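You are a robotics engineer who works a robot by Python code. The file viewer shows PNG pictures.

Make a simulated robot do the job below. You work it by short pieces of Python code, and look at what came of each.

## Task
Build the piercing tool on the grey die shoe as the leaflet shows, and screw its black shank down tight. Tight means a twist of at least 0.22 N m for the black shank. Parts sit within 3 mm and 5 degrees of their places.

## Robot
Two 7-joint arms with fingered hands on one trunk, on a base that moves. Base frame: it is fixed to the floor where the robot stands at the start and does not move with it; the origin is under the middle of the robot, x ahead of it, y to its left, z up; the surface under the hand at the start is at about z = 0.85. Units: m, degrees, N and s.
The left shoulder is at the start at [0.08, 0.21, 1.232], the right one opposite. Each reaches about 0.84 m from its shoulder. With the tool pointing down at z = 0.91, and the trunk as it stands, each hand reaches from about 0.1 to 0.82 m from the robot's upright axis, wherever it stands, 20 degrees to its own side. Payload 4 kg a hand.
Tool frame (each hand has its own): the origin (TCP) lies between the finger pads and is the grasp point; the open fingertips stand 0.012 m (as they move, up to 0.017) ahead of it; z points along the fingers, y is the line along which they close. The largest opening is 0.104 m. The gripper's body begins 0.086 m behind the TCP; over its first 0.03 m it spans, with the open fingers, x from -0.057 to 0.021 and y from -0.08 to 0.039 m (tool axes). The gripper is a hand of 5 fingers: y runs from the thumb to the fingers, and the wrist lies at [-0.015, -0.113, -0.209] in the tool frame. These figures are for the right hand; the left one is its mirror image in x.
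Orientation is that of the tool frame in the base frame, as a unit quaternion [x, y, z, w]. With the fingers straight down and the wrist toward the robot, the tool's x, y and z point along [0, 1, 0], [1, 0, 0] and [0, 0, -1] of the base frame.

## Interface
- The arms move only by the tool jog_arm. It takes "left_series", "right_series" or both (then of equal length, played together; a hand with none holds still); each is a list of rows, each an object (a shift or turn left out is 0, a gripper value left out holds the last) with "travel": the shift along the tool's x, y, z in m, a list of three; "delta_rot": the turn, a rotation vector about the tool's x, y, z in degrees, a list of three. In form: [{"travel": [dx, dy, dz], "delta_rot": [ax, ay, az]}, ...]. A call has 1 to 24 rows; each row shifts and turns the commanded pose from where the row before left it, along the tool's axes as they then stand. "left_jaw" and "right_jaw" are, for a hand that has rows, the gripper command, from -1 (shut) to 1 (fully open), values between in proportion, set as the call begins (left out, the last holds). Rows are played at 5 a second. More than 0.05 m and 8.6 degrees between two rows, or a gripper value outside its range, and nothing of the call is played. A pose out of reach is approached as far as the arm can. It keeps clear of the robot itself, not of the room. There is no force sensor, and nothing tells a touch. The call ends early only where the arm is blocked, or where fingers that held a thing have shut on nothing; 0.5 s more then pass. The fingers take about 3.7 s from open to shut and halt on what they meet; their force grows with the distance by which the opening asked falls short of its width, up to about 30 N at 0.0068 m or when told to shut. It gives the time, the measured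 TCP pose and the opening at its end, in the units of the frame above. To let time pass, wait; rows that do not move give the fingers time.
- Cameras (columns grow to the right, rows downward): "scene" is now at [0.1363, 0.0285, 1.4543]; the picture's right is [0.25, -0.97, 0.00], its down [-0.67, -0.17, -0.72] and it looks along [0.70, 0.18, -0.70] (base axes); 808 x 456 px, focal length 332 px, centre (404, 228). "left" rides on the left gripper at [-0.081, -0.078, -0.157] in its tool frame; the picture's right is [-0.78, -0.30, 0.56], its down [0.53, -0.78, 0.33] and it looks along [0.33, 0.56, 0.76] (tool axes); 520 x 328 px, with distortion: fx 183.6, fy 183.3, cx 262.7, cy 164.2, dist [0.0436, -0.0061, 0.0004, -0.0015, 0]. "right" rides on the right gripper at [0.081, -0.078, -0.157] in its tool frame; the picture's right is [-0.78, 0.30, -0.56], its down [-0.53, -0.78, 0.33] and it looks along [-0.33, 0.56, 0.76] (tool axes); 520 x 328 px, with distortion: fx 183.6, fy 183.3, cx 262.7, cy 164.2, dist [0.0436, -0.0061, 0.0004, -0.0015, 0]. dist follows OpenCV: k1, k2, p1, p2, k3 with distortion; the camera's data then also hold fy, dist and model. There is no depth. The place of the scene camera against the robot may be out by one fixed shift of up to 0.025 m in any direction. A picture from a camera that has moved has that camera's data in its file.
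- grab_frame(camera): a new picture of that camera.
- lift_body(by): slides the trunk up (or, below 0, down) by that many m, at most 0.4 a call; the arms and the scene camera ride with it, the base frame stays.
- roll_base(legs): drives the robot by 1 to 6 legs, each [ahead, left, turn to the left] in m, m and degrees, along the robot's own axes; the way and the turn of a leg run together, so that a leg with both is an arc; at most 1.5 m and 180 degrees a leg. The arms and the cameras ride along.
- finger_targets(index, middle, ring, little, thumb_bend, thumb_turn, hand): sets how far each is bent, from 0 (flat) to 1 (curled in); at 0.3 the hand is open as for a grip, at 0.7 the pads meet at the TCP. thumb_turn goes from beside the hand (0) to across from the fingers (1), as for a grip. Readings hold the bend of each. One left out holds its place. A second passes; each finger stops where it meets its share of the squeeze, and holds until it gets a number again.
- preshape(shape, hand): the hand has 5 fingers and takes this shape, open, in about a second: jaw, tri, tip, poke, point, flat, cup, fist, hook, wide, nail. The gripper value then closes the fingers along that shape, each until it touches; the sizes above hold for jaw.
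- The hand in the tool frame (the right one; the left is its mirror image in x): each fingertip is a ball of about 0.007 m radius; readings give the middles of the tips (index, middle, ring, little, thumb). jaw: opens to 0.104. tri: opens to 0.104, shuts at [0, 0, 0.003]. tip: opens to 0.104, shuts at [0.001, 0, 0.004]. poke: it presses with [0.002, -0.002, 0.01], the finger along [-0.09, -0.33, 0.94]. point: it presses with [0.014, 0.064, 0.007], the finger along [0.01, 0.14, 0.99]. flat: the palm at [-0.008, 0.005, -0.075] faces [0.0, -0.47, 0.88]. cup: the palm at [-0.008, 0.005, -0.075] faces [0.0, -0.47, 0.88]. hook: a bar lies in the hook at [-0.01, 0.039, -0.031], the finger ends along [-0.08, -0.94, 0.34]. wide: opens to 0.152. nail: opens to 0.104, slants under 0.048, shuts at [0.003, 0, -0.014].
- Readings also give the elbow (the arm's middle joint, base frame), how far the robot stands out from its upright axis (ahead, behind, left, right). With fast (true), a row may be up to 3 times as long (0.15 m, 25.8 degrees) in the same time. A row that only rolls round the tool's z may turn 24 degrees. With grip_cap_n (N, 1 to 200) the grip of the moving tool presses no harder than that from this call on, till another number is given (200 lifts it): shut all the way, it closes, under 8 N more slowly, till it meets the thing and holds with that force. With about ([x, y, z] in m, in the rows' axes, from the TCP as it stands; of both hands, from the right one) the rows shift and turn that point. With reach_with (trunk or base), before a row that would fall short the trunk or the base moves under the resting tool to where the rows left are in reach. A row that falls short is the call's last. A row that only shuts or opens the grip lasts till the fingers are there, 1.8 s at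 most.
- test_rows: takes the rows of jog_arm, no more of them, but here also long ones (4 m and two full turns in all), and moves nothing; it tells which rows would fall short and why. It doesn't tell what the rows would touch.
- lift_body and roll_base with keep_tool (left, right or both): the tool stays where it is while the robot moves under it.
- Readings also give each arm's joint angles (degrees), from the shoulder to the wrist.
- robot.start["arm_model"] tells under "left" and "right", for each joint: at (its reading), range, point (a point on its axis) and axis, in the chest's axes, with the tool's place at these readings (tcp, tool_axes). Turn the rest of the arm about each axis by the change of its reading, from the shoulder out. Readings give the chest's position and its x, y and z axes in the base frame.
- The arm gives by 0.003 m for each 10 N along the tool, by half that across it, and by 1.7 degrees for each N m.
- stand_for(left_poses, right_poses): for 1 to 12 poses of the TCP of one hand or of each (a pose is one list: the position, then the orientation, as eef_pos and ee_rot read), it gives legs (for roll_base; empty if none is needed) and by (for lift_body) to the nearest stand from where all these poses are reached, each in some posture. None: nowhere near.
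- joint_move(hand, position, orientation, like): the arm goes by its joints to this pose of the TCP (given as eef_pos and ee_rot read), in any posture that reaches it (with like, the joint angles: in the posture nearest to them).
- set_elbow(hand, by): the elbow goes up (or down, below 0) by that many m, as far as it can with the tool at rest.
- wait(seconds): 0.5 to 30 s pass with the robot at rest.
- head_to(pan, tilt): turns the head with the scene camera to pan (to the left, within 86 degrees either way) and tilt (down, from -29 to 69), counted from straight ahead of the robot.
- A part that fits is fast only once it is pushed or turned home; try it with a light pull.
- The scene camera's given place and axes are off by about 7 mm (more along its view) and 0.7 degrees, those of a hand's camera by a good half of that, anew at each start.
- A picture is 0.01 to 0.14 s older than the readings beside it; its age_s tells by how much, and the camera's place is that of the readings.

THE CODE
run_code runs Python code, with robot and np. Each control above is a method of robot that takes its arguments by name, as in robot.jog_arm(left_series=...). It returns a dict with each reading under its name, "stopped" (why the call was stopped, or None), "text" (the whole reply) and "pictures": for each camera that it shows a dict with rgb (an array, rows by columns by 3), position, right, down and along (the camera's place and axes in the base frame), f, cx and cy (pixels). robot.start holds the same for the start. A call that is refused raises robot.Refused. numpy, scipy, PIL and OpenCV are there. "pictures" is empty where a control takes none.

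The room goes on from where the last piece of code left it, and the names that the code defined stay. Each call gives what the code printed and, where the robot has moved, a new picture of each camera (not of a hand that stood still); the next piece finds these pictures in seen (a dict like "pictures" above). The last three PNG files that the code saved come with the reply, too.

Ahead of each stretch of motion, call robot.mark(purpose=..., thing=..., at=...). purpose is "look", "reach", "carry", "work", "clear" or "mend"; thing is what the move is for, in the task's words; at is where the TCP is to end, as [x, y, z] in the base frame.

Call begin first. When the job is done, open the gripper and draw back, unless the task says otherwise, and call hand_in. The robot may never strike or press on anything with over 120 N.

Request:
begin()

```text
The code runs in /workdir/runs/start0.
clock: 0.0
left_eef_pos: [0.4035, 0.3973, 1.1585]
left_ee_rot: [0.707, 0.708, -0.002, -0.001]
left_grip_width: 0.1039
left_shape: jaw
left_bend: [0.3, 0.3, 0.3, 0.3, 0.3, 0.97]
left_fingertips: [[-0.0056, 0.0581, 0.0037], [0.0107, 0.059, 0.0051], [0.0275, 0.0599, 0.0002], [0.0438, 0.0572, -0.0184], [-0.0005, -0.0586, 0.0019]]
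left_joint angles: [70.8, 68.0, -30.1, 108.3, 66.0, -115.4, 8.9]
left_elbow: [0.1601, 0.4705, 1.1046]
right_eef_pos: [0.5257, -0.0439, 1.1673]
right_ee_rot: [0.707, 0.707, -0.002, 0.0]
right_grip_width: 0.1039
right_shape: jaw
right_bend: [0.3, 0.3, 0.3, 0.3, 0.3, 0.97]
right_fingertips: [[0.0054, 0.057, 0.0028], [-0.0111, 0.0591, 0.0041], [-0.0276, 0.0592, -0.0001], [-0.0432, 0.0577, -0.019], [0.0, -0.0596, 0.0029]]
right_joint angles: [-39.5, 68.7, 19.7, 91.5, -37.9, -115.4, -3.7]
right_elbow: [0.2849, -0.0309, 1.1047]
trunk travel left (down, up): [-0.607, 0.233]
robot x, y, heading: [0.0007, 0.0009, -0.0]
stands out: [0.602, 0.27, 0.538, 0.299]
chest position: [0.0017, 0.0015, 1.232]
chest axes: [[1.0, 0.0, -0.0024], [0.0, 1.0, -0.0016], [0.0024, 0.0016, 1.0]]
head pan, tilt: [14.3, 44.0]
at 0 s; pictures: scene, right, left
```

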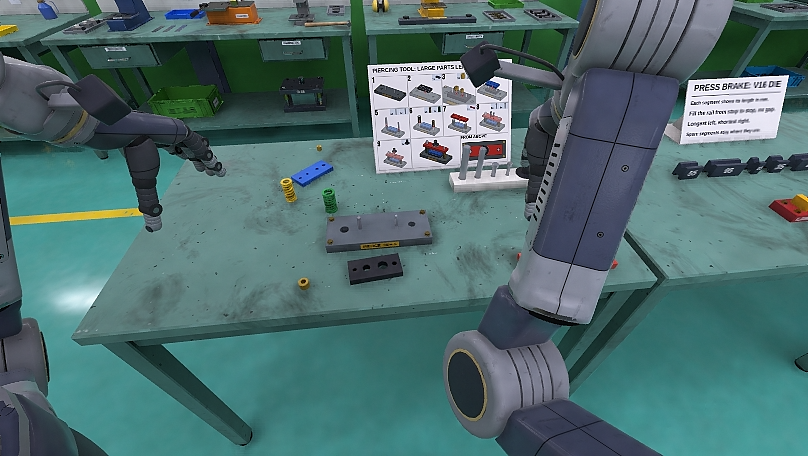

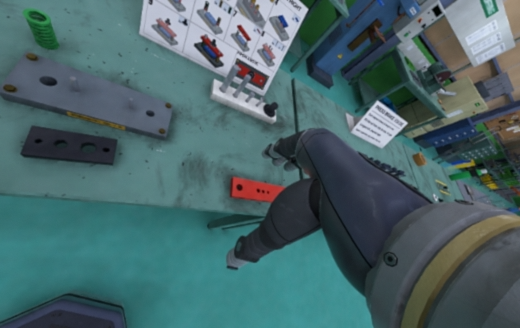

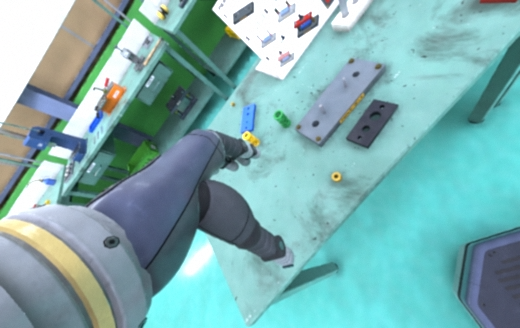

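```python
from PIL import Image
import cv2, json
print(robot.start.keys())
print(robot.start['text'])
print(robot.start['arm_model'])
P=robot.start['pictures']
for k,v in P.items(): print(k,{a:b for a,b in v.items() if a!='rgb'})
def crop(p,box,s,name):
    im=Image.fromarray(p['rgb'] if isinstance(p,dict) else p).crop(box)
    im=im.resize((int(im.width*s),int(im.height*s)),Image.LANCZOS); im.save(name)
crop(P['scene'],(360,50,540,200),7,'a.png')
crop(P['scene'],(260,130,460,300),6,'b.png')
crop(P['right'],(120,0,320,140),6,'c.png')
```

```text
dict_keys(['stopped', 'text', 'clock', 'left_eef_pos', 'left_ee_rot', 'left_grip_width', 'left_shape', 'left_bend', 'left_fingertips', 'left_joint angles', 'left_elbow', 'right_eef_pos', 'right_ee_rot', 'right_grip_width', 'right_shape', 'right_bend', 'right_fingertips', 'right_joint angles', 'right_elbow', 'trunk travel left (down, up)', 'robot x, y, heading', 'stands out', 'chest position', 'chest axes', 'head pan, tilt', 'pictures', 'arm_model'])
clock: 0.0
left_eef_pos: [0.4035, 0.3973, 1.1585]
left_ee_rot: [0.707, 0.708, -0.002, -0.001]
left_grip_width: 0.1039
left_shape: jaw
left_bend: [0.3, 0.3, 0.3, 0.3, 0.3, 0.97]
left_fingertips: [[-0.0056, 0.0581, 0.0037], [0.0107, 0.059, 0.0051], [0.0275, 0.0599, 0.0002], [0.0438, 0.0572, -0.0184], [-0.0005, -0.0586, 0.0019]]
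left_joint angles: [70.8, 68.0, -30.1, 108.3, 66.0, -115.4, 8.9]
left_elbow: [0.1601, 0.4705, 1.1046]
right_eef_pos: [0.5257, -0.0439, 1.1673]
right_ee_rot: [0.707, 0.707, -0.002, 0.0]
right_grip_width: 0.1039
right_shape: jaw
right_bend: [0.3, 0.3, 0.3, 0.3, 0.3, 0.97]
right_fingertips: [[0.0054, 0.057, 0.0028], [-0.0111, 0.0591, 0.0041], [-0.0276, 0.0592, -0.0001], [-0.0432, 0.0577, -0.019], [0.0, -0.0596, 0.0029]]
right_joint angles: [-39.5, 68.7, 19.7, 91.5, -37.9, -115.4, -3.7]
right_elbow: [0.2849, -0.0309, 1.1047]
trunk travel left (down, up): [-0.607, 0.233]
robot x, y, heading: [0.0007, 0.0009, -0.0]
stands out: [0.602, 0.27, 0.538, 0.299]
chest position: [0.0017, 0.0015, 1.232]
chest axes: [[1.0, 0.0, -0.0024], [0.0, 1.0, -0.0016], [0.0024, 0.0016, 1.0]]
head pan, tilt: [14.3, 44.0]
{'left': {'at': [70.75, 67.95, -30.06, 108.3, 65.99, -115.38, 8.94], 'range': [[-107.0, 107.0], [-66.0, 124.0], [-147.0, 147.0], [2.0, 147.0], [-164.0, 164.0], [-115.0, 115.0], [-172.0, 172.0]], 'point': [[0.0769, 0.2079, 0.0706], [0.0771, 0.208, 0.0006], [0.1046, 0.2868, -0.033], [0.1574, 0.4679, -0.1274], [0.1914, 0.4368, -0.0409], [0.2837, 0.4079, 0.1387], [0.326, 0.408, 0.0829]], 'axis': [[-0.0024, -0.0016, 1.0], [0.9441, -0.3296, 0.0017], [-0.3064, -0.8757, 0.3733], [0.7563, -0.4621, -0.4631], [-0.4526, 0.1417, -0.8804], [-0.1238, -0.9877, -0.0954], [-0.6039, -0.0013, 0.797]], 'slides': [False, False, False, False, False, False, False], 'tcp': [0.3978, 0.3932, -0.0702], 'tool_axes': [[-0.0002, 1.0, 0.0015], [1.0, 0.0002, 0.0027], [0.0027, 0.0015, -1.0]]}, 'right': {'at': [-39.47, 68.69, 19.72, 91.46, -37.89, -115.43, -3.67], 'range': [[-107.0, 107.0], [-66.0, 124.0], [-147.0, 147.0], [2.0, 147.0], [-164.0, 164.0], [-115.0, 115.0], [-172.0, 172.0]], 'point': [[0.0769, -0.2121, 0.0699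], [0.0771, -0.212, -0.0001], [0.1419, -0.1586, -0.0325], [0.2835, -0.0333, -0.1258], [0.3129, -0.0508, -0.0339], [0.4063, -0.063, 0.147], [0.4486, -0.0629, 0.0913]], 'axis': [[0.0024, 0.0016, -1.0], [0.6357, -0.7719, 0.0003], [0.72, 0.5928, -0.3607], [0.5045, -0.8041, -0.3145], [0.458, -0.0596, 0.887], [-0.0514, -0.9979, -0.0405], [0.6048, 0.0011, -0.7964]], 'slides': [False, False, False, False, False, False, False], 'tcp': [0.5206, -0.0476, -0.0618], 'tool_axes': [[0.0004, 1.0, 0.0018], [1.0, -0.0005, 0.0038], [0.0038, 0.0017, -1.0]]}}
scene {'position': array([0.1363, 0.0285, 1.4543]), 'right': array([ 0.247, -0.969,  0.001]), 'down': array([-0.6744, -0.1726, -0.7179]), 'along': array([ 0.6959,  0.1767, -0.6961]), 'f': 332.2, 'cx': 404.0, 'cy': 228.0, 'age_s': 0.023}
right {'position': array([0.4488, 0.0384, 1.3247]), 'right': array([ 0.2958, -0.7754,  0.5579]), 'down': array([-0.7775, -0.5347, -0.3311]), 'along': array([ 0.5551, -0.3359, -0.761 ]), 'f': 183.6, 'cx': 262.7, 'cy': 164.2, 'fy': 183.3, 'dist': array([ 0.0436, -0.0061,  0.0004, -0.0015,  0.    ]), 'model': 'radial', 'age_s': 0.043}
left {'position': array([0.3257, 0.3166, 1.3156]), 'right': array([-0.2975, -0.7769, -0.5548]), 'down': array([-0.7778,  0.5342, -0.331 ]), 'along': array([ 0.5535,  0.3331, -0.7633]), 'f': 183.6, 'cx': 262.7, 'cy': 164.2, 'fy': 183.3, 'dist': array([ 0.0436, -0.0061,  0.0004, -0.0015,  0.    ]), 'model': 'radial', 'age_s': 0.016}
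at 0 s; pictures: a.png, b.png, c.png
```

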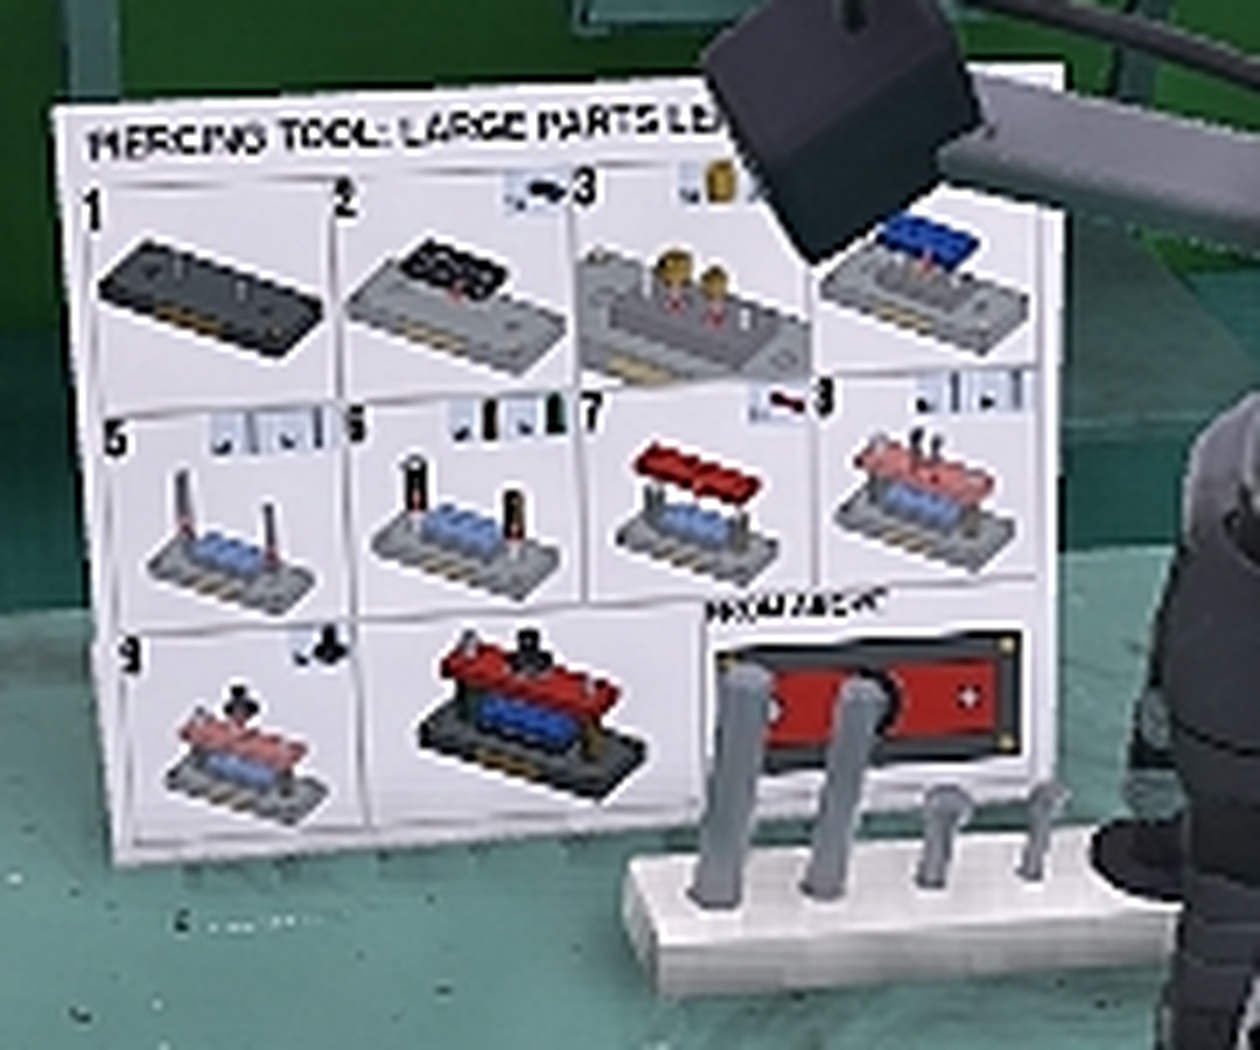

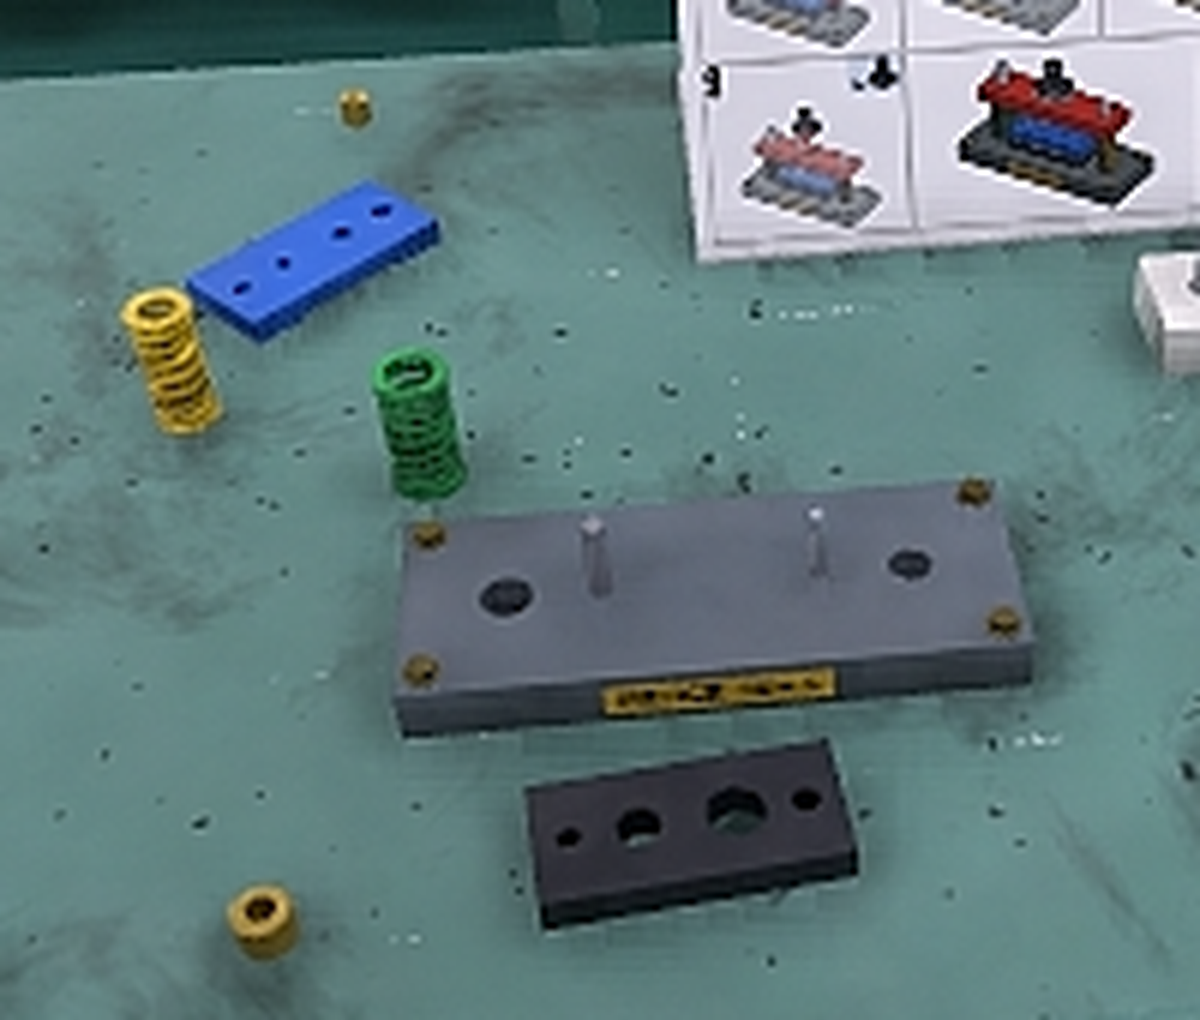

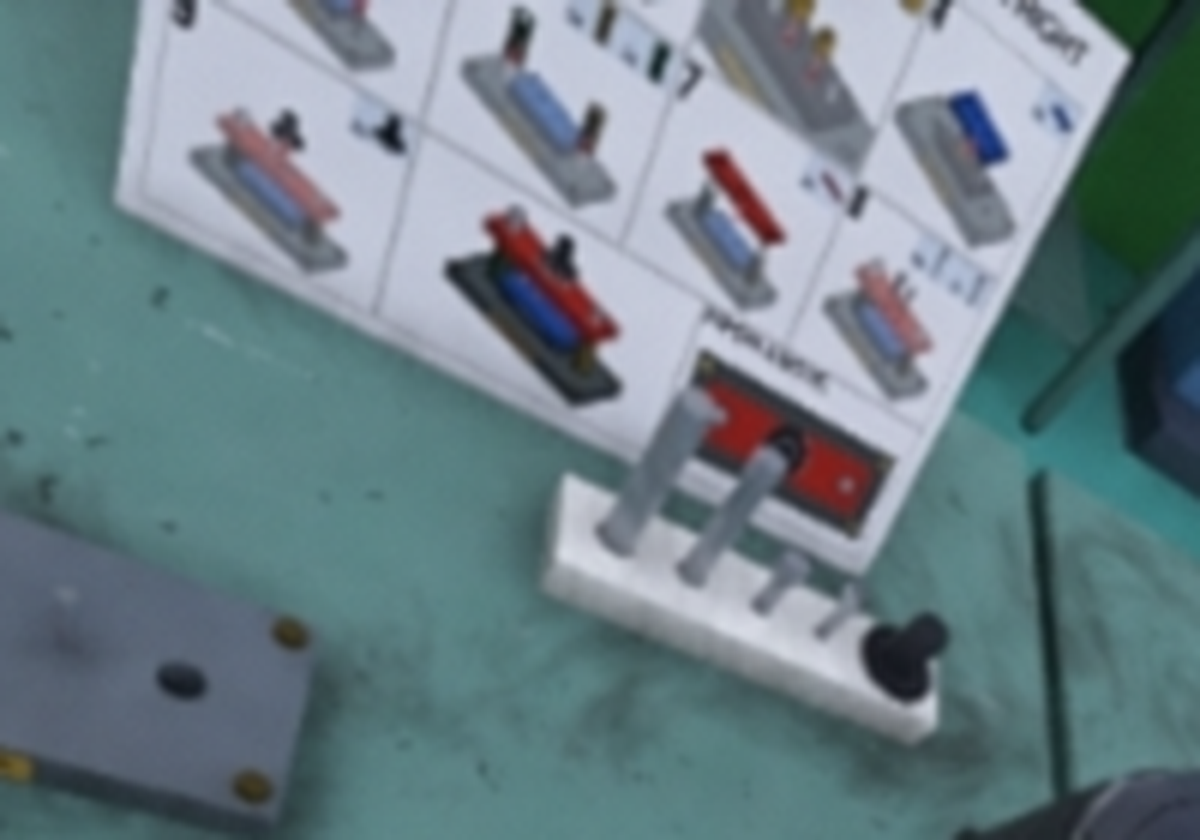

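```python
from scipy.spatial.transform import Rotation as Rot
from scipy.optimize import least_squares
np.set_printoptions(precision=4,suppress=True,linewidth=160)
def camR(p):
    R=np.stack([p['right'],p['down'],p['along']],1)
    u,s,vt=np.linalg.svd(R); return u@vt
def Kd(p):
    K=np.array([[p['f'],0,p['cx']],[0,p.get('fy',p['f']),p['cy']],[0,0,1.]])
    return K,np.array(p.get('dist',np.zeros(5)),float)
def ray(p,uv):
    K,d=Kd(p)
    n=cv2.undistortPointsIter(np.array([[uv]],float),K,d,None,None,(3,50,1e-9))[0,0]
    v=camR(p)@np.array([n[0],n[1],1.]); return np.array(p['position']),v/np.linalg.norm(v)
def onz(p,uv,z):
    o,v=ray(p,uv); return o+v*(z-o[2])/v[2]
def proj(p,X):
    K,d=Kd(p); X=np.atleast_2d(np.array(X,float))
    Y=(X-p['position'])@camR(p)
    return cv2.projectPoints(Y,np.zeros(3),np.zeros(3),K,d)[0][:,0]
def tri(obs):
    A=np.zeros((3,3));b=np.zeros(3)
    for p,uv in obs:
        o,v=ray(p,uv);M=np.eye(3)-np.outer(v,v);A+=M;b+=M@o
    X=np.linalg.solve(A,b)
    return X,[proj(p,X)[0]-uv for p,uv in obs]
S=P['scene']
for n,uv,z in [('shoeL',(344,229.5),.87),('shoeR',(411.5,224),.87),('dowL',(360,229),.87),('dowR',(396.5,226),.87),('blk',(375,266),.862),('bushL',(303.5,281.5),.862),('bushS',(319,147),.862),('blue',(312,171.5),.86),('green',(331,209),.85),('yel',(291,198),.85),('pilL',(462.5,179),.875),('pilS',(478,177.5),.875),('punL',(493,176),.875),('punS',(507.5,175),.875),('leafL',(376,173.5),.85),('tabFL',(72,338),.85),('tabFR',(657,281),.85)]:
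    print(n,onz(S,uv,z))
print('red',onz(P['right'],(258,190),.862))
crop(P['right'],(0,0,200,200),6,'a.png')
crop(P['left'],(220,40,420,200),6,'b.png')
crop(P['right'],(200,140,320,230),8,'c.png')
```

```text
shoeL [0.6777 0.3216 0.87  ]
shoeR [0.7394 0.1618 0.87  ]
dowL [0.6894 0.2833 0.87  ]
dowR [0.7227 0.1971 0.87  ]
blk [0.5907 0.2123 0.862 ]
bushL [0.5101 0.3509 0.862 ]
bushS [1.0419 0.5588 0.862 ]
blue [0.9043 0.5194 0.86  ]
green [0.7636 0.3969 0.85  ]
yel [0.78   0.5278 0.85  ]
pilL [0.9599 0.0594 0.875 ]
pilS [0.9788 0.0157 0.875 ]
punL [ 0.9977 -0.027   0.875 ]
punS [ 1.0137 -0.0689  0.875 ]
leafL [0.9571 0.328  0.85  ]
tabFL [0.2822 0.7318 0.85  ]
tabFR [ 0.7156 -0.4109  0.85  ]
red [ 0.6955 -0.1819  0.862 ]
at 0 s; pictures: a.png, b.png, c.png
```

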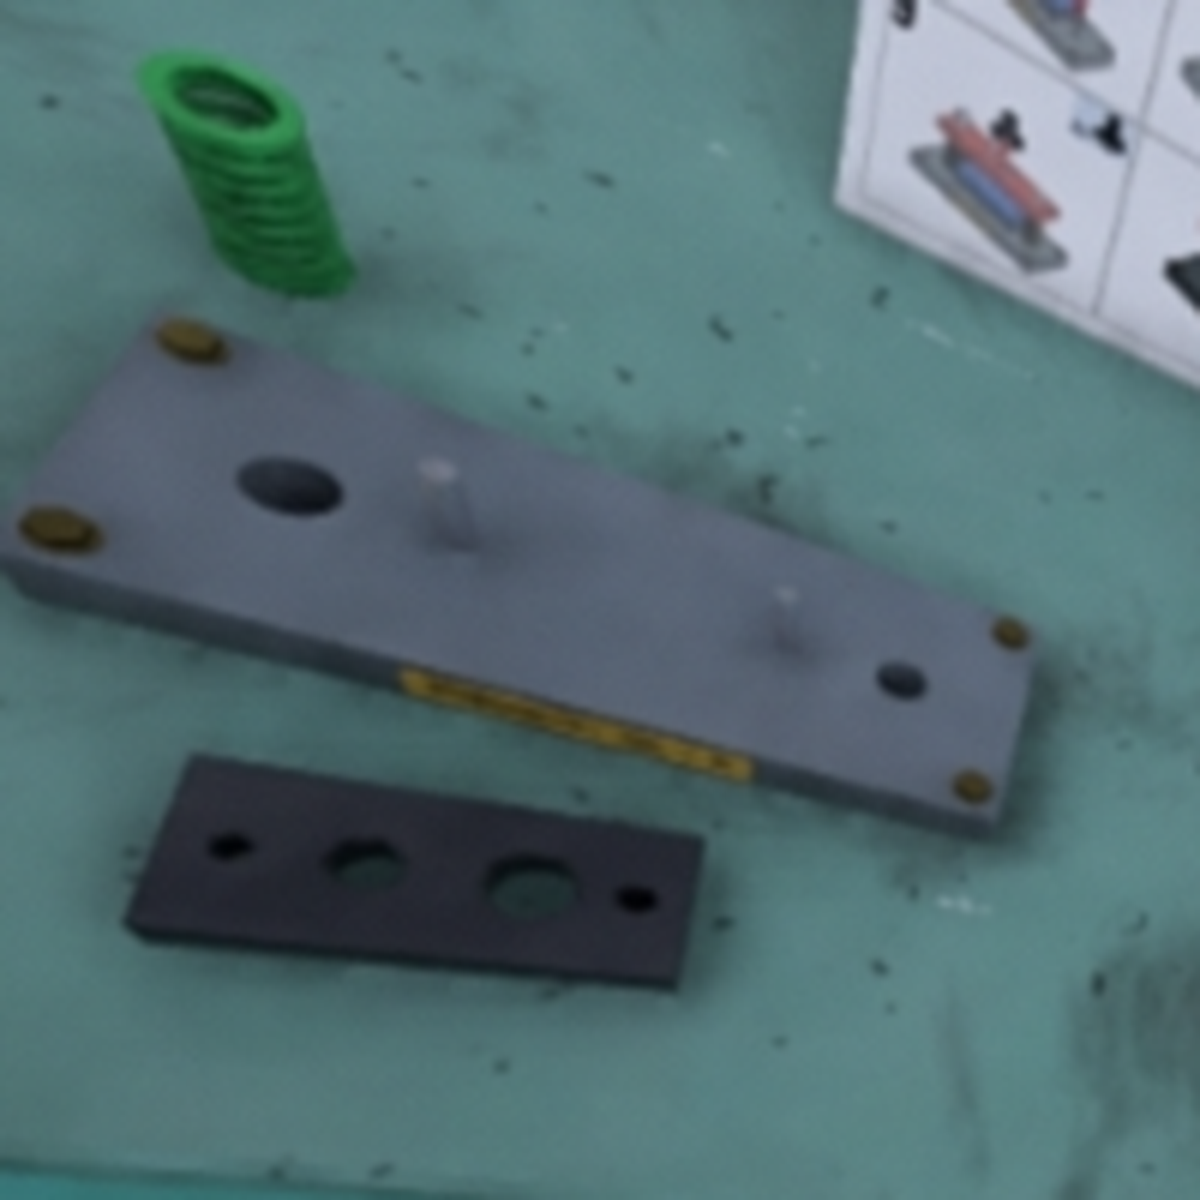

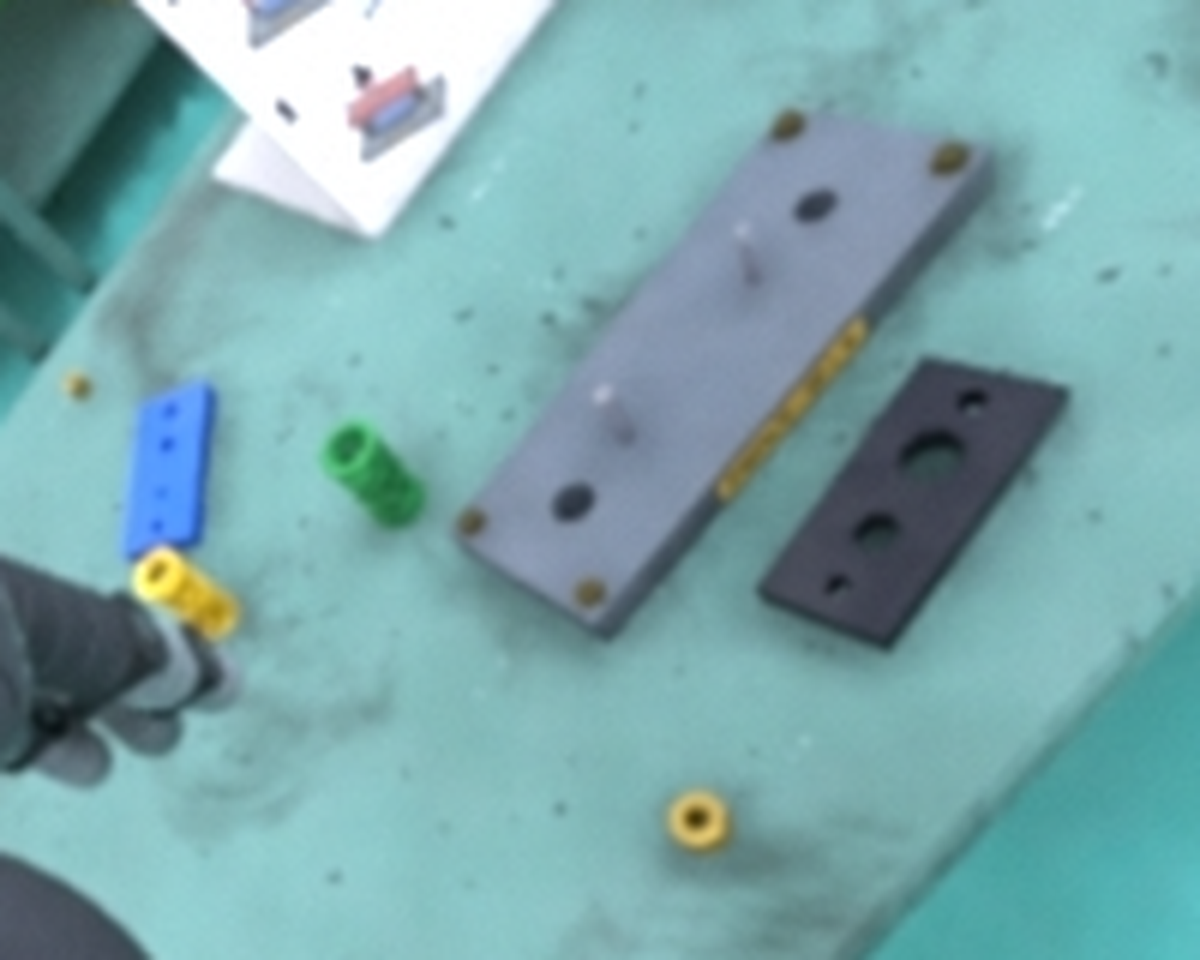

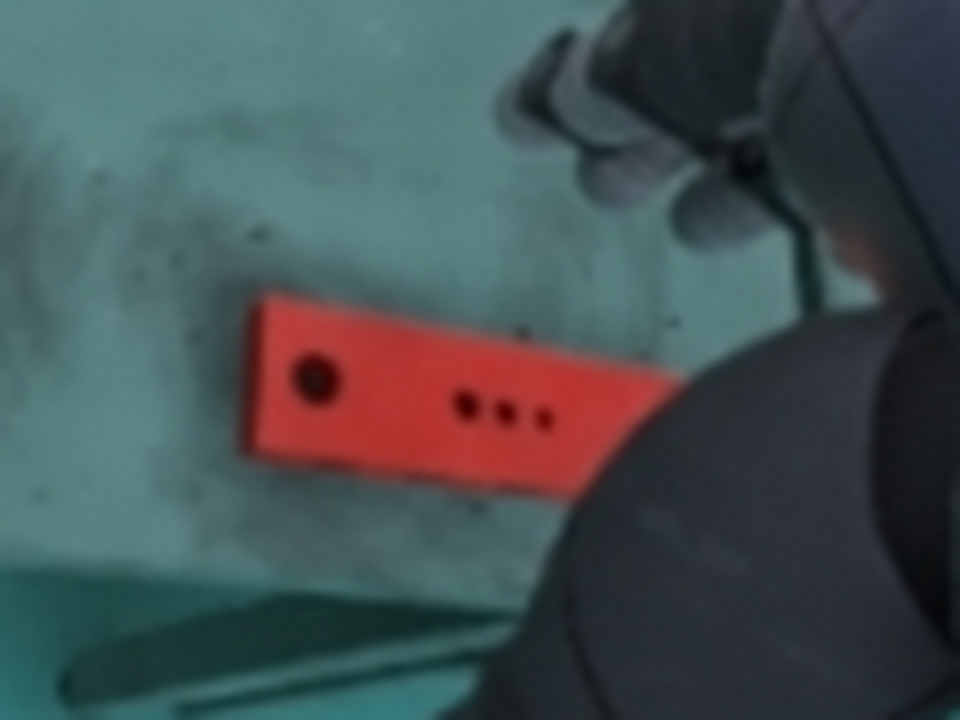

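```python
import time,os,pickle
t=time.time()
fr=[robot.grab_frame(camera='scene') for i in range(4)]
print(time.time()-t, fr[0].keys()); print(fr[0]['text']); print(fr[-1]['text'])
ims=np.array([f['pictures']['scene']['rgb'] for f in fr],float)
print(ims.std(0).mean(), [f['pictures']['scene']['position'] for f in fr])
for c in ['left','right']:
    fr=[robot.grab_frame(camera=c) for i in range(4)]
    ims=np.array([f['pictures'][c]['rgb'] for f in fr],float)
    print(c,ims.std(0).mean(), [f['pictures'][c]['position'] for f in fr])
print(os.cpu_count())
```

```text
2.9556009769439697 dict_keys(['stopped', 'text', 'taken', 'pictures'])
taken
taken
0.6208265703251902 [array([0.1363, 0.0285, 1.4543]), array([0.1363, 0.0285, 1.4543]), array([0.1363, 0.0285, 1.4543]), array([0.1363, 0.0285, 1.4543])]
left 4.037412023027988 [array([0.3257, 0.3166, 1.3156]), array([0.3257, 0.3166, 1.3156]), array([0.3257, 0.3166, 1.3156]), array([0.3257, 0.3166, 1.3156])]
right 5.49364615251701 [array([0.4488, 0.0384, 1.3247]), array([0.4488, 0.0384, 1.3247]), array([0.4488, 0.0384, 1.3247]), array([0.4488, 0.0384, 1.3247])]
2
at 0 s; pictures: none, as the robot has not moved
```

```python
F={}   # stored frames
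last=robot.start
def snap(tag,cams=('scene','left','right'),n=6):
    for c in cams:
        fr=[robot.grab_frame(camera=c)['pictures'][c] for i in range(n if c!='scene' else 2)]
        p=dict(fr[-1]); p['img']=np.mean([f['rgb'] for f in fr],0).astype(np.float32); p['rgb']=np.clip(p['img']+.5,0,255).astype(np.uint8)
        p['cam']=c; p['read']={k:v for k,v in last.items() if k not in('pictures','text','arm_model')}
        F[tag+'_'+c[0]]=p
        pickle.dump(p,open(f'f_{tag}_{c[0]}.pkl','wb'))
snap('0')
from PIL import ImageDraw
def view(p,box,s,name,pts=None,curves=None,gamma=1.0,grid=True):
    if isinstance(p,str): p=F[p]
    x0,y0,x1,y1=box
    a=p.get('img',p['rgb']).astype(np.float32)
    a=255*(np.clip(a,0,255)/255)**gamma
    M=np.array([[s,0,-x0*s],[0,s,-y0*s]],float)
    o=cv2.warpAffine(a,M,(int((x1-x0)*s),int((y1-y0)*s)),flags=cv2.INTER_CUBIC)
    im=Image.fromarray(np.clip(o,0,255).astype(np.uint8)); d=ImageDraw.Draw(im)
    if grid:
        st=10 if s>=5 else 20 if s>=2.5 else 50
        for x in range(int(np.ceil(x0/st))*st,int(x1),st): d.line([((x-x0)*s,0),((x-x0)*s,8)],fill='red'); d.text(((x-x0)*s+2,8),str(x),fill='red')
        for y in range(int(np.ceil(y0/st))*st,int(y1),st): d.line([(0,(y-y0)*s),(8,(y-y0)*s)],fill='red'); d.text((10,(y-y0)*s-5),str(y),fill='red')
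    if pts is not None:
        for u,v in pts:
            u=(u-x0)*s;v=(v-y0)*s; d.line([(u-5,v),(u+5,v)],fill='magenta'); d.line([(u,v-5),(u,v+5)],fill='magenta')
    if curves is not None:
        for c in curves:
            d.line([((u-x0)*s,(v-y0)*s) for u,v in c],fill='yellow',width=1)
    if name: im.save(name)
    return im
view('0_s',(270,135,440,295),7,'a.png')
view('0_r',(0,0,520,328),2.5,'b.png',gamma=.8)
view('0_l',(0,0,520,328),2.5,'c.png')
```

```text
at 0 s; pictures: a.png, b.png, c.png
```

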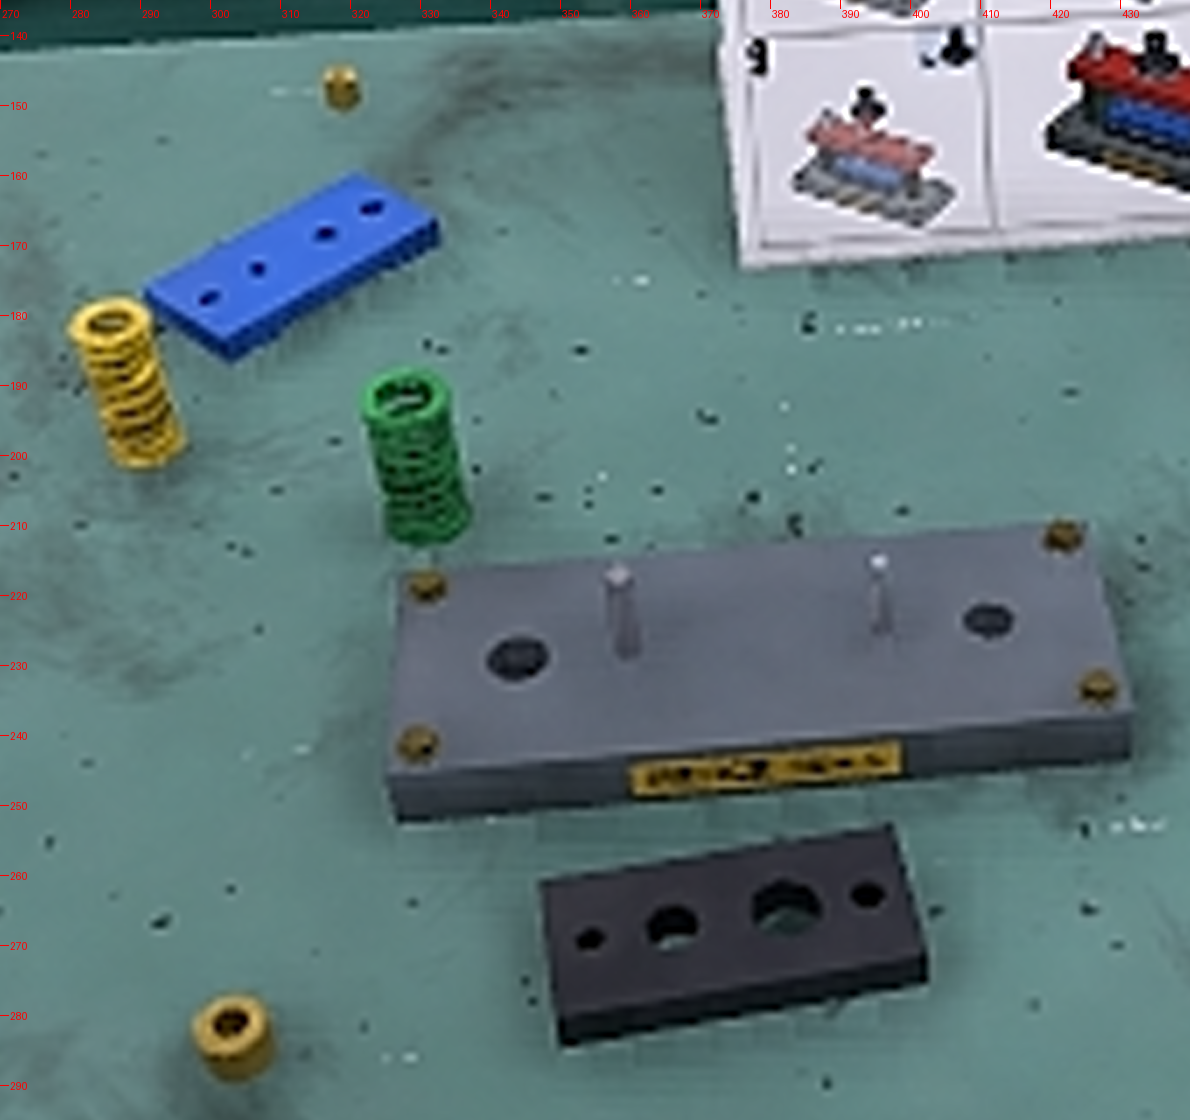

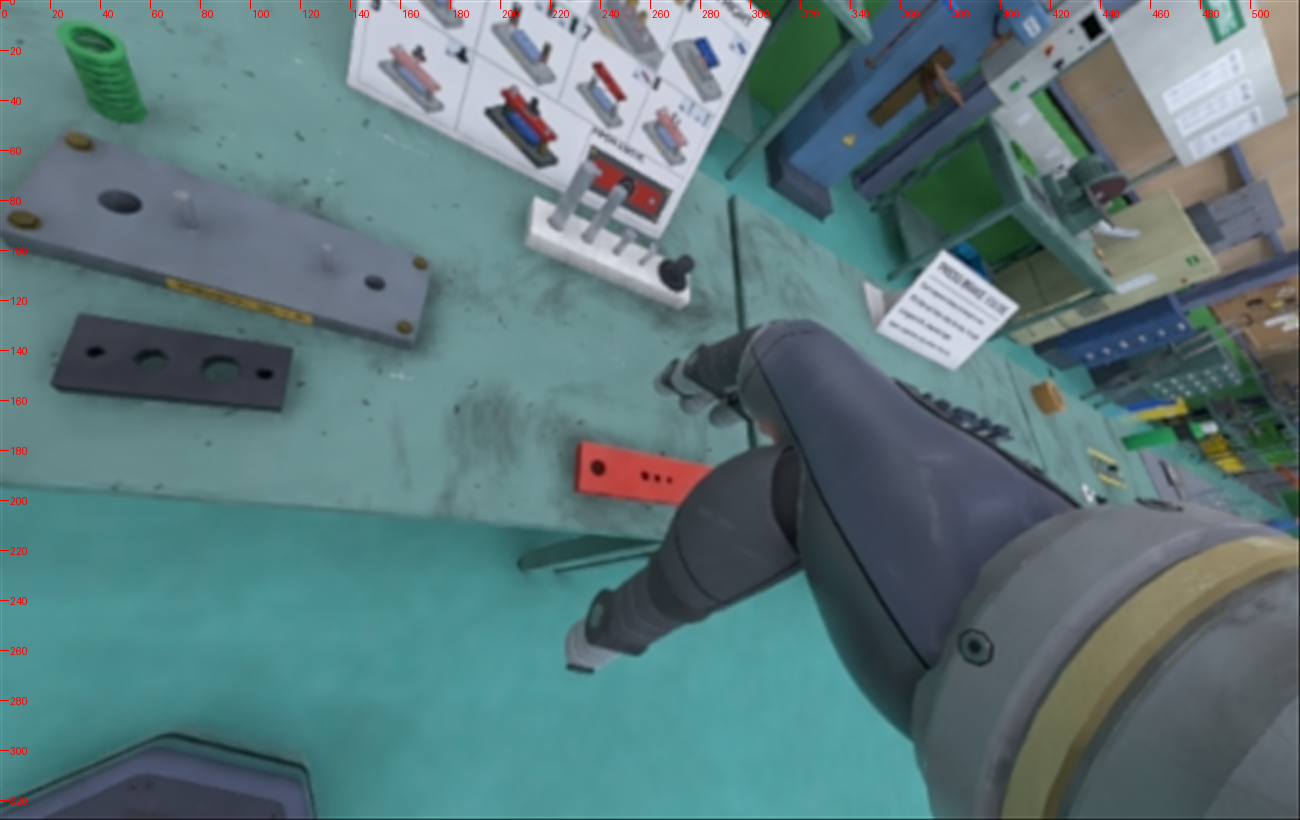

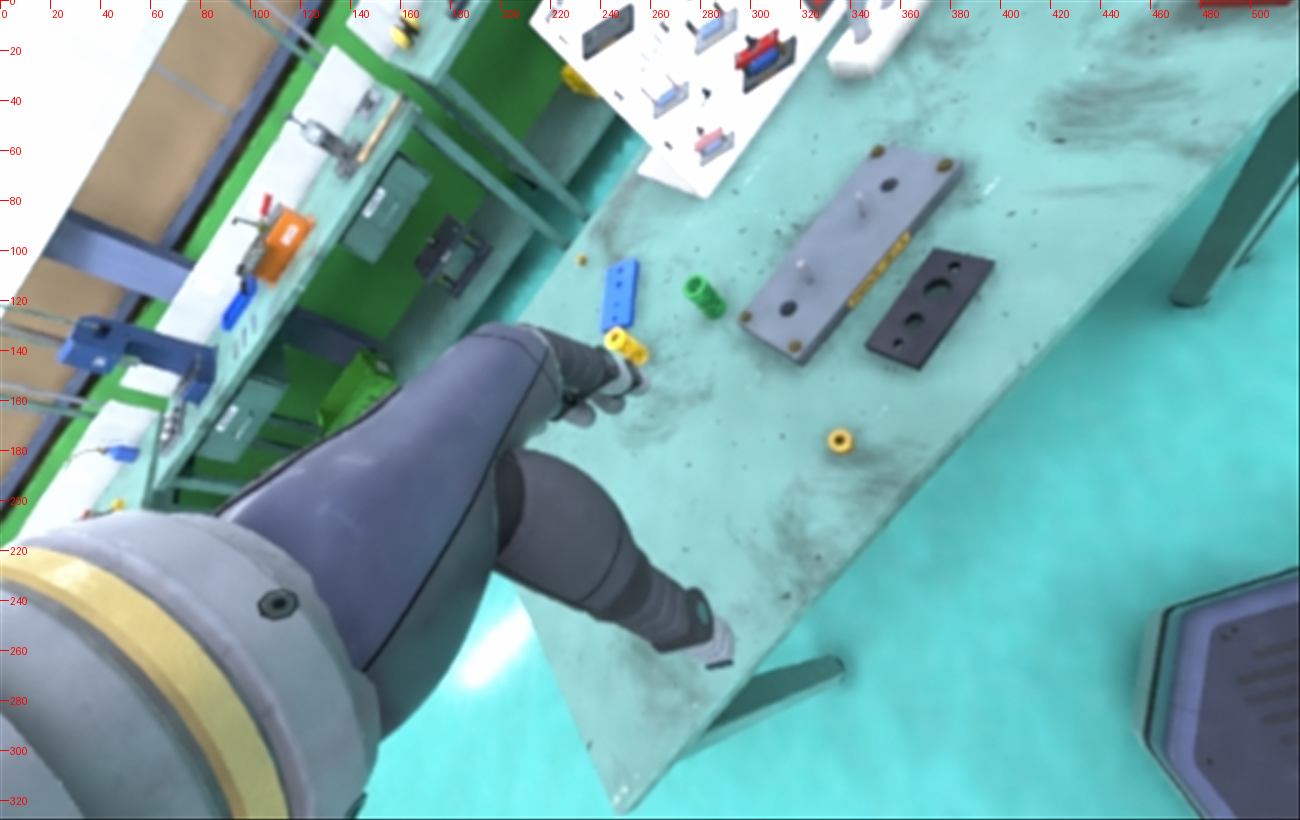

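```python
def sc(u,v): return (270+u/7,135+v/7)
def rc(u,v): return (u/6-.5,v/6-.5)
def lc(u,v): return (220+u/6-.5,40+v/6-.5)
M0={'holeL':(sc(518,658),rc(290,487),lc(573,502)),'holeR':(sc(988,620),rc(901,680),lc(815,206)),
'dowL':(sc(618,574),rc(437,470),lc(603,394)),'dowR':(sc(879,561),rc(785,595),lc(742,231)),
'bBL':(sc(426,585),rc(190,340),lc(471,522)),'bBR':(sc(1063,535),rc(1010,632),lc(788,125)),'bFL':(sc(418,743),rc(58,528),lc(590,593)),'bFR':(sc(1098,686),rc(972,787),lc(949,158)),
'kBL':(sc(540,882),rc(192,752),lc(757,592)),'kBR':(sc(892,823),rc(707,836),lc(922,355)),'kS':(sc(591,938),rc(229,846),lc(836,584)),'kL':(sc(867,894),rc(635,898),lc(973,402)),
'green':(sc(404,396),rc(222,97),lc(349,445))}
for k,v in M0.items():
    X,r=tri([(F['0_r'],np.array(v[1])),(F['0_l'],np.array(v[2]))])
    print(k,X,np.round(r,1).ravel(),proj(F['0_s'],X)[0]-v[0])
for n,uv in [('base1',(1165/2.5,610/2.5)),('base2',(1143/2.5,735/2.5))]:
    for z in (0.05,.2): print(n,z,onz(F['0_l'],uv,z))
print(tri([(F['0_l'],np.array((1165/2.5,610/2.5))),(F['0_r'],np.array((172/2.5,735/2.5)))]))
for n,uv in [('base1',(172/2.5,735/2.5)),('base2',(305/2.5,767/2.5))]:
    for z in (0.05,.2): print(n,z,onz(F['0_r'],uv,z))
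print('bushS',onz(F['0_l'],lc(77,386),.857),'bushL',onz(F['0_l'],lc(697,819),.866))
for uv in [(0,485),(300,505),(560,530)]: print(onz(F['0_r'],np.array(uv)/2.5,.85))
for uv in [(622,815),(900,510),(1290,92),(520,600),(640,168),(520,305)]: print(onz(F['0_l'],np.array(uv)/2.5,.85))
```

```text
holeL [0.6541 0.3125 0.8792] [ 0.1 -1.2  0.7  0.4] [-0.5687  4.9943]
holeR [0.7109 0.1622 0.8811] [ 0.1 -0.7  0.6  0.3] [-2.3768  4.8241]
dowL [0.6677 0.2778 0.9131] [ 0.1 -1.1  0.7  0.4] [-0.8587  5.6008]
dowR [0.6976 0.1969 0.9108] [ 0.1 -0.8  0.6  0.4] [-2.0035  5.6225]
bBL [0.679  0.3561 0.8808] [ 0.  -1.2  0.6  0.4] [-0.0768  5.1387]
bBR [0.7576 0.1467 0.8837] [ 0.1 -0.8  0.6  0.4] [-2.8708  4.9685]
bFL [0.6073 0.3286 0.88  ] [ 0.1 -0.9  0.5  0.3] [-0.1973  5.1188]
bFR [0.6864 0.1191 0.8825] [ 0.1 -0.8  0.7  0.4] [-3.0622  4.9562]
kBL [0.5712 0.2741 0.8667] [ 0.1 -0.4  0.3  0.2] [-0.8483  4.9026]
kBR [0.6223 0.172  0.8686] [ 0.1 -0.7  0.6  0.3] [-1.8497  4.7077]
kS [0.5526 0.2497 0.8696] [ 0.2 -1.1  0.8  0.4] [-1.0314  4.5393]
kL [0.5908 0.1724 0.8693] [ 0.1 -0.4  0.4  0.2] [-2.1701  4.6191]
green [0.7378 0.3843 0.9148] [-0.1 -1.4  0.6  0.4] [0.0103 5.5152]
base1 0.05 [0.252  0.0873 0.05  ]
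base1 0.2 [0.2608 0.1145 0.2   ]
base2 0.05 [0.103  0.2406 0.05  ]
base2 0.2 [0.1294 0.2496 0.2   ]
(array([0.2528, 0.1023, 0.146 ]), [array([1.8264, 1.0007]), array([ 0.4949, -1.6385])])
base1 0.05 [0.2316 0.105  0.05  ]
base1 0.2 [0.2572 0.0972 0.2   ]
base2 0.05 [ 0.2318 -0.1109  0.05  ]
base2 0.2 [ 0.2573 -0.0934  0.2   ]
bushS [1.0229 0.549  0.857 ] bushL [0.4987 0.3435 0.866 ]
[0.4608 0.2282 0.85  ]
[0.5155 0.0928 0.85  ]
[ 0.5924 -0.1153  0.85  ]
[0.2834 0.7084 0.85  ]
[0.4212 0.3333 0.85  ]
[ 0.5736 -0.0613  0.85  ]
[0.5303 0.8103 0.85  ]
[1.1187 0.3829 0.85  ]
[1.0545 0.7085 0.85  ]
at 0 s; pictures: none, as the robot has not moved
```

```python
AM=robot.start['arm_model']
def rod(a,t):
    K=np.array([[0,-a[2],a[1]],[a[2],0,-a[0]],[-a[1],a[0],0]]); return np.eye(3)+np.sin(t)*K+(1-np.cos(t))*K@K
AMn={h:dict(at=np.array(AM[h]['at']),rng=np.array(AM[h]['range']),pt=np.array(AM[h]['point']),ax=np.array([np.array(a)/np.linalg.norm(a) for a in AM[h]['axis']]),tcp=np.array(AM[h]['tcp']),R=np.array(AM[h]['tool_axes']).T) for h in AM}
def fk(h,q):
    m=AMn[h];R=np.eye(3);t=np.zeros(3);pts=[];axs=[]
    for i in range(7):
        pts.append(R@m['pt'][i]+t);axs.append(R@m['ax'][i])
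        Ri=rod(m['ax'][i],np.radians(q[i]-m['at'][i]));ti=m['pt'][i]-Ri@m['pt'][i]
        t=R@ti+t;R=R@Ri
    return R@m['tcp']+t,R@m['R'],np.array(pts),np.array(axs)
def ik(h,p,R,q0,marg=2,it=150,w=0.0):
    m=AMn[h];q=np.array(q0,float);lo=m['rng'][:,0]+marg;hi=m['rng'][:,1]-marg;q=np.clip(q,lo,hi)
    for k in range(it):
        pp,RR,pts,axs=fk(h,q)
        e=np.r_[p-pp,0.2*Rot.from_matrix(R@RR.T).as_rotvec()]
        if np.linalg.norm(e)<2e-4: break
        J=np.r_[np.cross(axs,pp-pts).T,0.2*axs.T]
        fr=np.ones(7,bool)
        for _ in range(3):
            Jf=J*fr; dq=Jf.T@np.linalg.solve(Jf@Jf.T+1e-4*np.eye(6),e)
            bad=((q<=lo+1e-6)&(dq<0))|((q>=hi-1e-6)&(dq>0))
            if not bad.any(): break
            fr&=~bad
        dq=np.degrees(dq); dq*=min(1,10/max(abs(dq).max(),1e-9)); q=np.clip(q+dq,lo,hi)
    return q,np.linalg.norm(e),pts[3]
R0=np.array([[0,1,0],[1,0,0],[0,0,-1.]]).T
def Rz(a): return Rot.from_euler('z',a,degrees=True).as_matrix()
def Rtool(yaw,pitch=0,roll=0):
    # yaw: heading of tool y; pitch>0: fingers tilt toward +y (forward); roll about tool y
    return Rz(yaw)@R0@Rot.from_euler('x',-pitch,degrees=True).as_matrix()@Rot.from_euler('y',roll,degrees=True).as_matrix()
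print(Rtool(0,20)[:,2])
for h in ['left','right']:
  for pos in [(0.35,-0.0,0.87),(0.47,0,0.92),(0.4,0,0.92),(0.28,0,.87)]:
    for cz in (1.232,1.13):
      s=''
      for sg in (-1,1):
        q=AMn[h]['at'];ok=[]
        y0=-30 if h=='left' else 30
        for yaw in range(y0,y0+sg*200,sg*10):
            q,e,el=ik(h,np.array(pos)-[0,0,cz],Rtool(yaw),q)
            if e>1e-3: break
            ok.append(yaw)
        s+=f' {ok[-1] if ok else None}'
      print(h,pos,cz,s)
```

```text
[ 0.342   0.     -0.9397]
left (0.35, -0.0, 0.87) 1.232  -220 130
left (0.35, -0.0, 0.87) 1.13  -220 60
left (0.47, 0, 0.92) 1.232  -210 150
left (0.47, 0, 0.92) 1.13  -210 120
left (0.4, 0, 0.92) 1.232  -220 160
left (0.4, 0, 0.92) 1.13  -220 100
left (0.28, 0, 0.87) 1.232  -220 130
left (0.28, 0, 0.87) 1.13  -220 40
right (0.35, -0.0, 0.87) 1.232  -160 220
right (0.35, -0.0, 0.87) 1.13  -160 220
right (0.47, 0, 0.92) 1.232  -150 210
right (0.47, 0, 0.92) 1.13  -150 210
right (0.4, 0, 0.92) 1.232  -160 220
right (0.4, 0, 0.92) 1.13  -160 170
right (0.28, 0, 0.87) 1.232  -30 220
right (0.28, 0, 0.87) 1.13  0 220
at 0 s; pictures: none, as the robot has not moved
```

```python
def pose(h,r=None):
    r=r or last
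    return np.array(r[h+'_eef_pos']),Rot.from_quat(r[h+'_ee_rot']).as_matrix()
def rows_from(p,R,poses):
    rows=[]
    for p2,R2 in poses:
        rows.append({'travel':[float(x) for x in R.T@(np.array(p2)-p)],'delta_rot':[float(x) for x in Rot.from_matrix(R.T@R2).as_rotvec(degrees=True)]}); p,R=np.array(p2),R2
    return rows
p,R=pose('right')
for z in (0.80,0.72):
    ps=[((0.42,-0.1,1.0),Rtool(90)),((0.35,0,z),Rtool(170,45))]+[((x,0,z),Rtool(180,45)) for x in (0.25,.2,.17,.14,.11,.08,.05,0.02,0)]
    r=robot.test_rows(right_series=rows_from(p,R,ps)); print(r['text'])
print(r.keys())
```

```text
right hand would fall short: row 2, 3, 4, 5, 6, 7, 8, 9, 10, 11 (row 2: joint 3, 6 at its end (1 is at the shoulder); short by 0.056 m and 22.0 degrees; another posture of the arm reaches the last pose; with reach_with the robot looks for a place from which the rows are in reach)
right fingertips at the last pose, as now bent (base frame): [[-0.043, -0.006, 0.839], [-0.044, 0.011, 0.839], [-0.041, 0.028, 0.841], [-0.027, 0.043, 0.854], [0.041, 0.0, 0.757]]
right hand would fall short: row 2, 3, 4, 8, 9, 10, 11 (row 2: joint 3, 4, 6 at its end (1 is at the shoulder); short by 0.075 m and 22.0 degrees; another posture of the arm reaches the last pose; with reach_with the robot looks for a place from which the rows are in reach)
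right fingertips at the last pose, as now bent (base frame): [[-0.043, -0.006, 0.759], [-0.044, 0.011, 0.759], [-0.041, 0.028, 0.761], [-0.026, 0.043, 0.774], [0.041, 0.0, 0.677]]
dict_keys(['stopped', 'text', 'right hand would fall short', 'right fingertips at the last pose, as now bent (base frame)', 'pictures'])
at 0 s; pictures: scene
```

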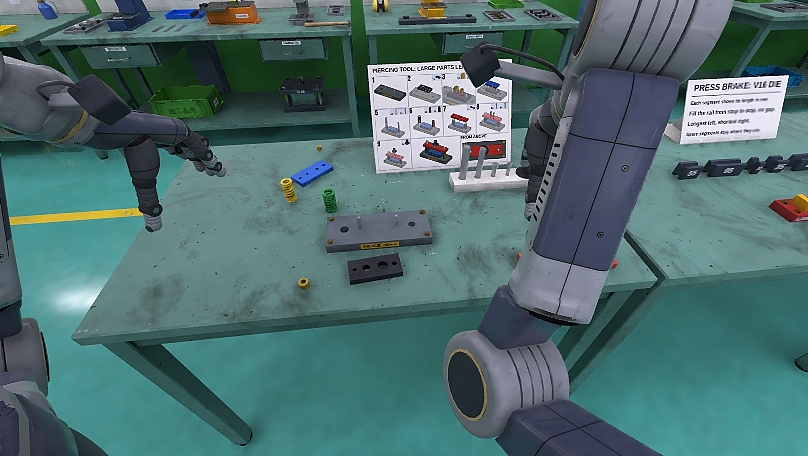

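```python
def show(r):
    global last
    last=r
    print('stopped:',r['stopped'],'t',r.get('clock'))
    for h in ('left','right'):
        p,R=pose(h,r); y=R[:,1]
        print(h,p,'yaw %.2f'%np.degrees(np.arctan2(y[1],y[0])),'z',R[:,2],'w',r[h+'_grip_width'],r[h+'_shape'],'q',r[h+'_joint angles'],'el',r[h+'_elbow'])
    print('base',r['robot x, y, heading'],'chest',r['chest position'],'head',r['head pan, tilt'])
    known=set(robot.start.keys())
    for k in r:
        if k not in known: print('  *',k,':',r[k])
robot.mark(purpose='reach',thing='black die plate',at=[0.572,0.211,0.865])
r=robot.roll_base(legs=[[0.2905,0.0326,20.7]]); show(r)
r=robot.head_to(pan=0,tilt=52); show(r)
snap('1')
```

```text
stopped: None t 2.7
left [0.5172 0.5979 1.157 ] yaw 20.62 z [-0.0034 -0.0049 -1.    ] w 0.1039 jaw q [70.7, 68.0, -30.1, 108.1, 66.0, -115.4, 8.9] el [0.263, 0.5793, 1.1036]
right [0.7877 0.2294 1.1669] yaw 20.62 z [-0.0034 -0.0049 -1.    ] w 0.1039 jaw q [-39.4, 68.8, 19.7, 91.3, -37.9, -115.4, -3.7] el [0.556, 0.1558, 1.1075]
base [0.2732, 0.0803, 20.8] chest [0.2811, 0.0875, 1.2326] head [14.3, 44.0]
stopped: None t 3.9
left [0.5157 0.5975 1.1584] yaw 20.78 z [-0.0023 -0.0033 -1.    ] w 0.1039 jaw q [70.7, 67.9, -30.1, 108.2, 65.9, -115.3, 9.0] el [0.2623, 0.579, 1.1031]
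right [0.7859 0.2279 1.167 ] yaw 20.62 z [-0.0023 -0.0033 -1.    ] w 0.1039 jaw q [-39.4, 68.7, 19.7, 91.3, -37.9, -115.4, -3.7] el [0.556, 0.1558, 1.1075]
base [0.2732, 0.0803, 20.8] chest [0.2801, 0.0873, 1.2325] head [0.0, 51.9]
at 4 s; pictures: scene, right, left
```

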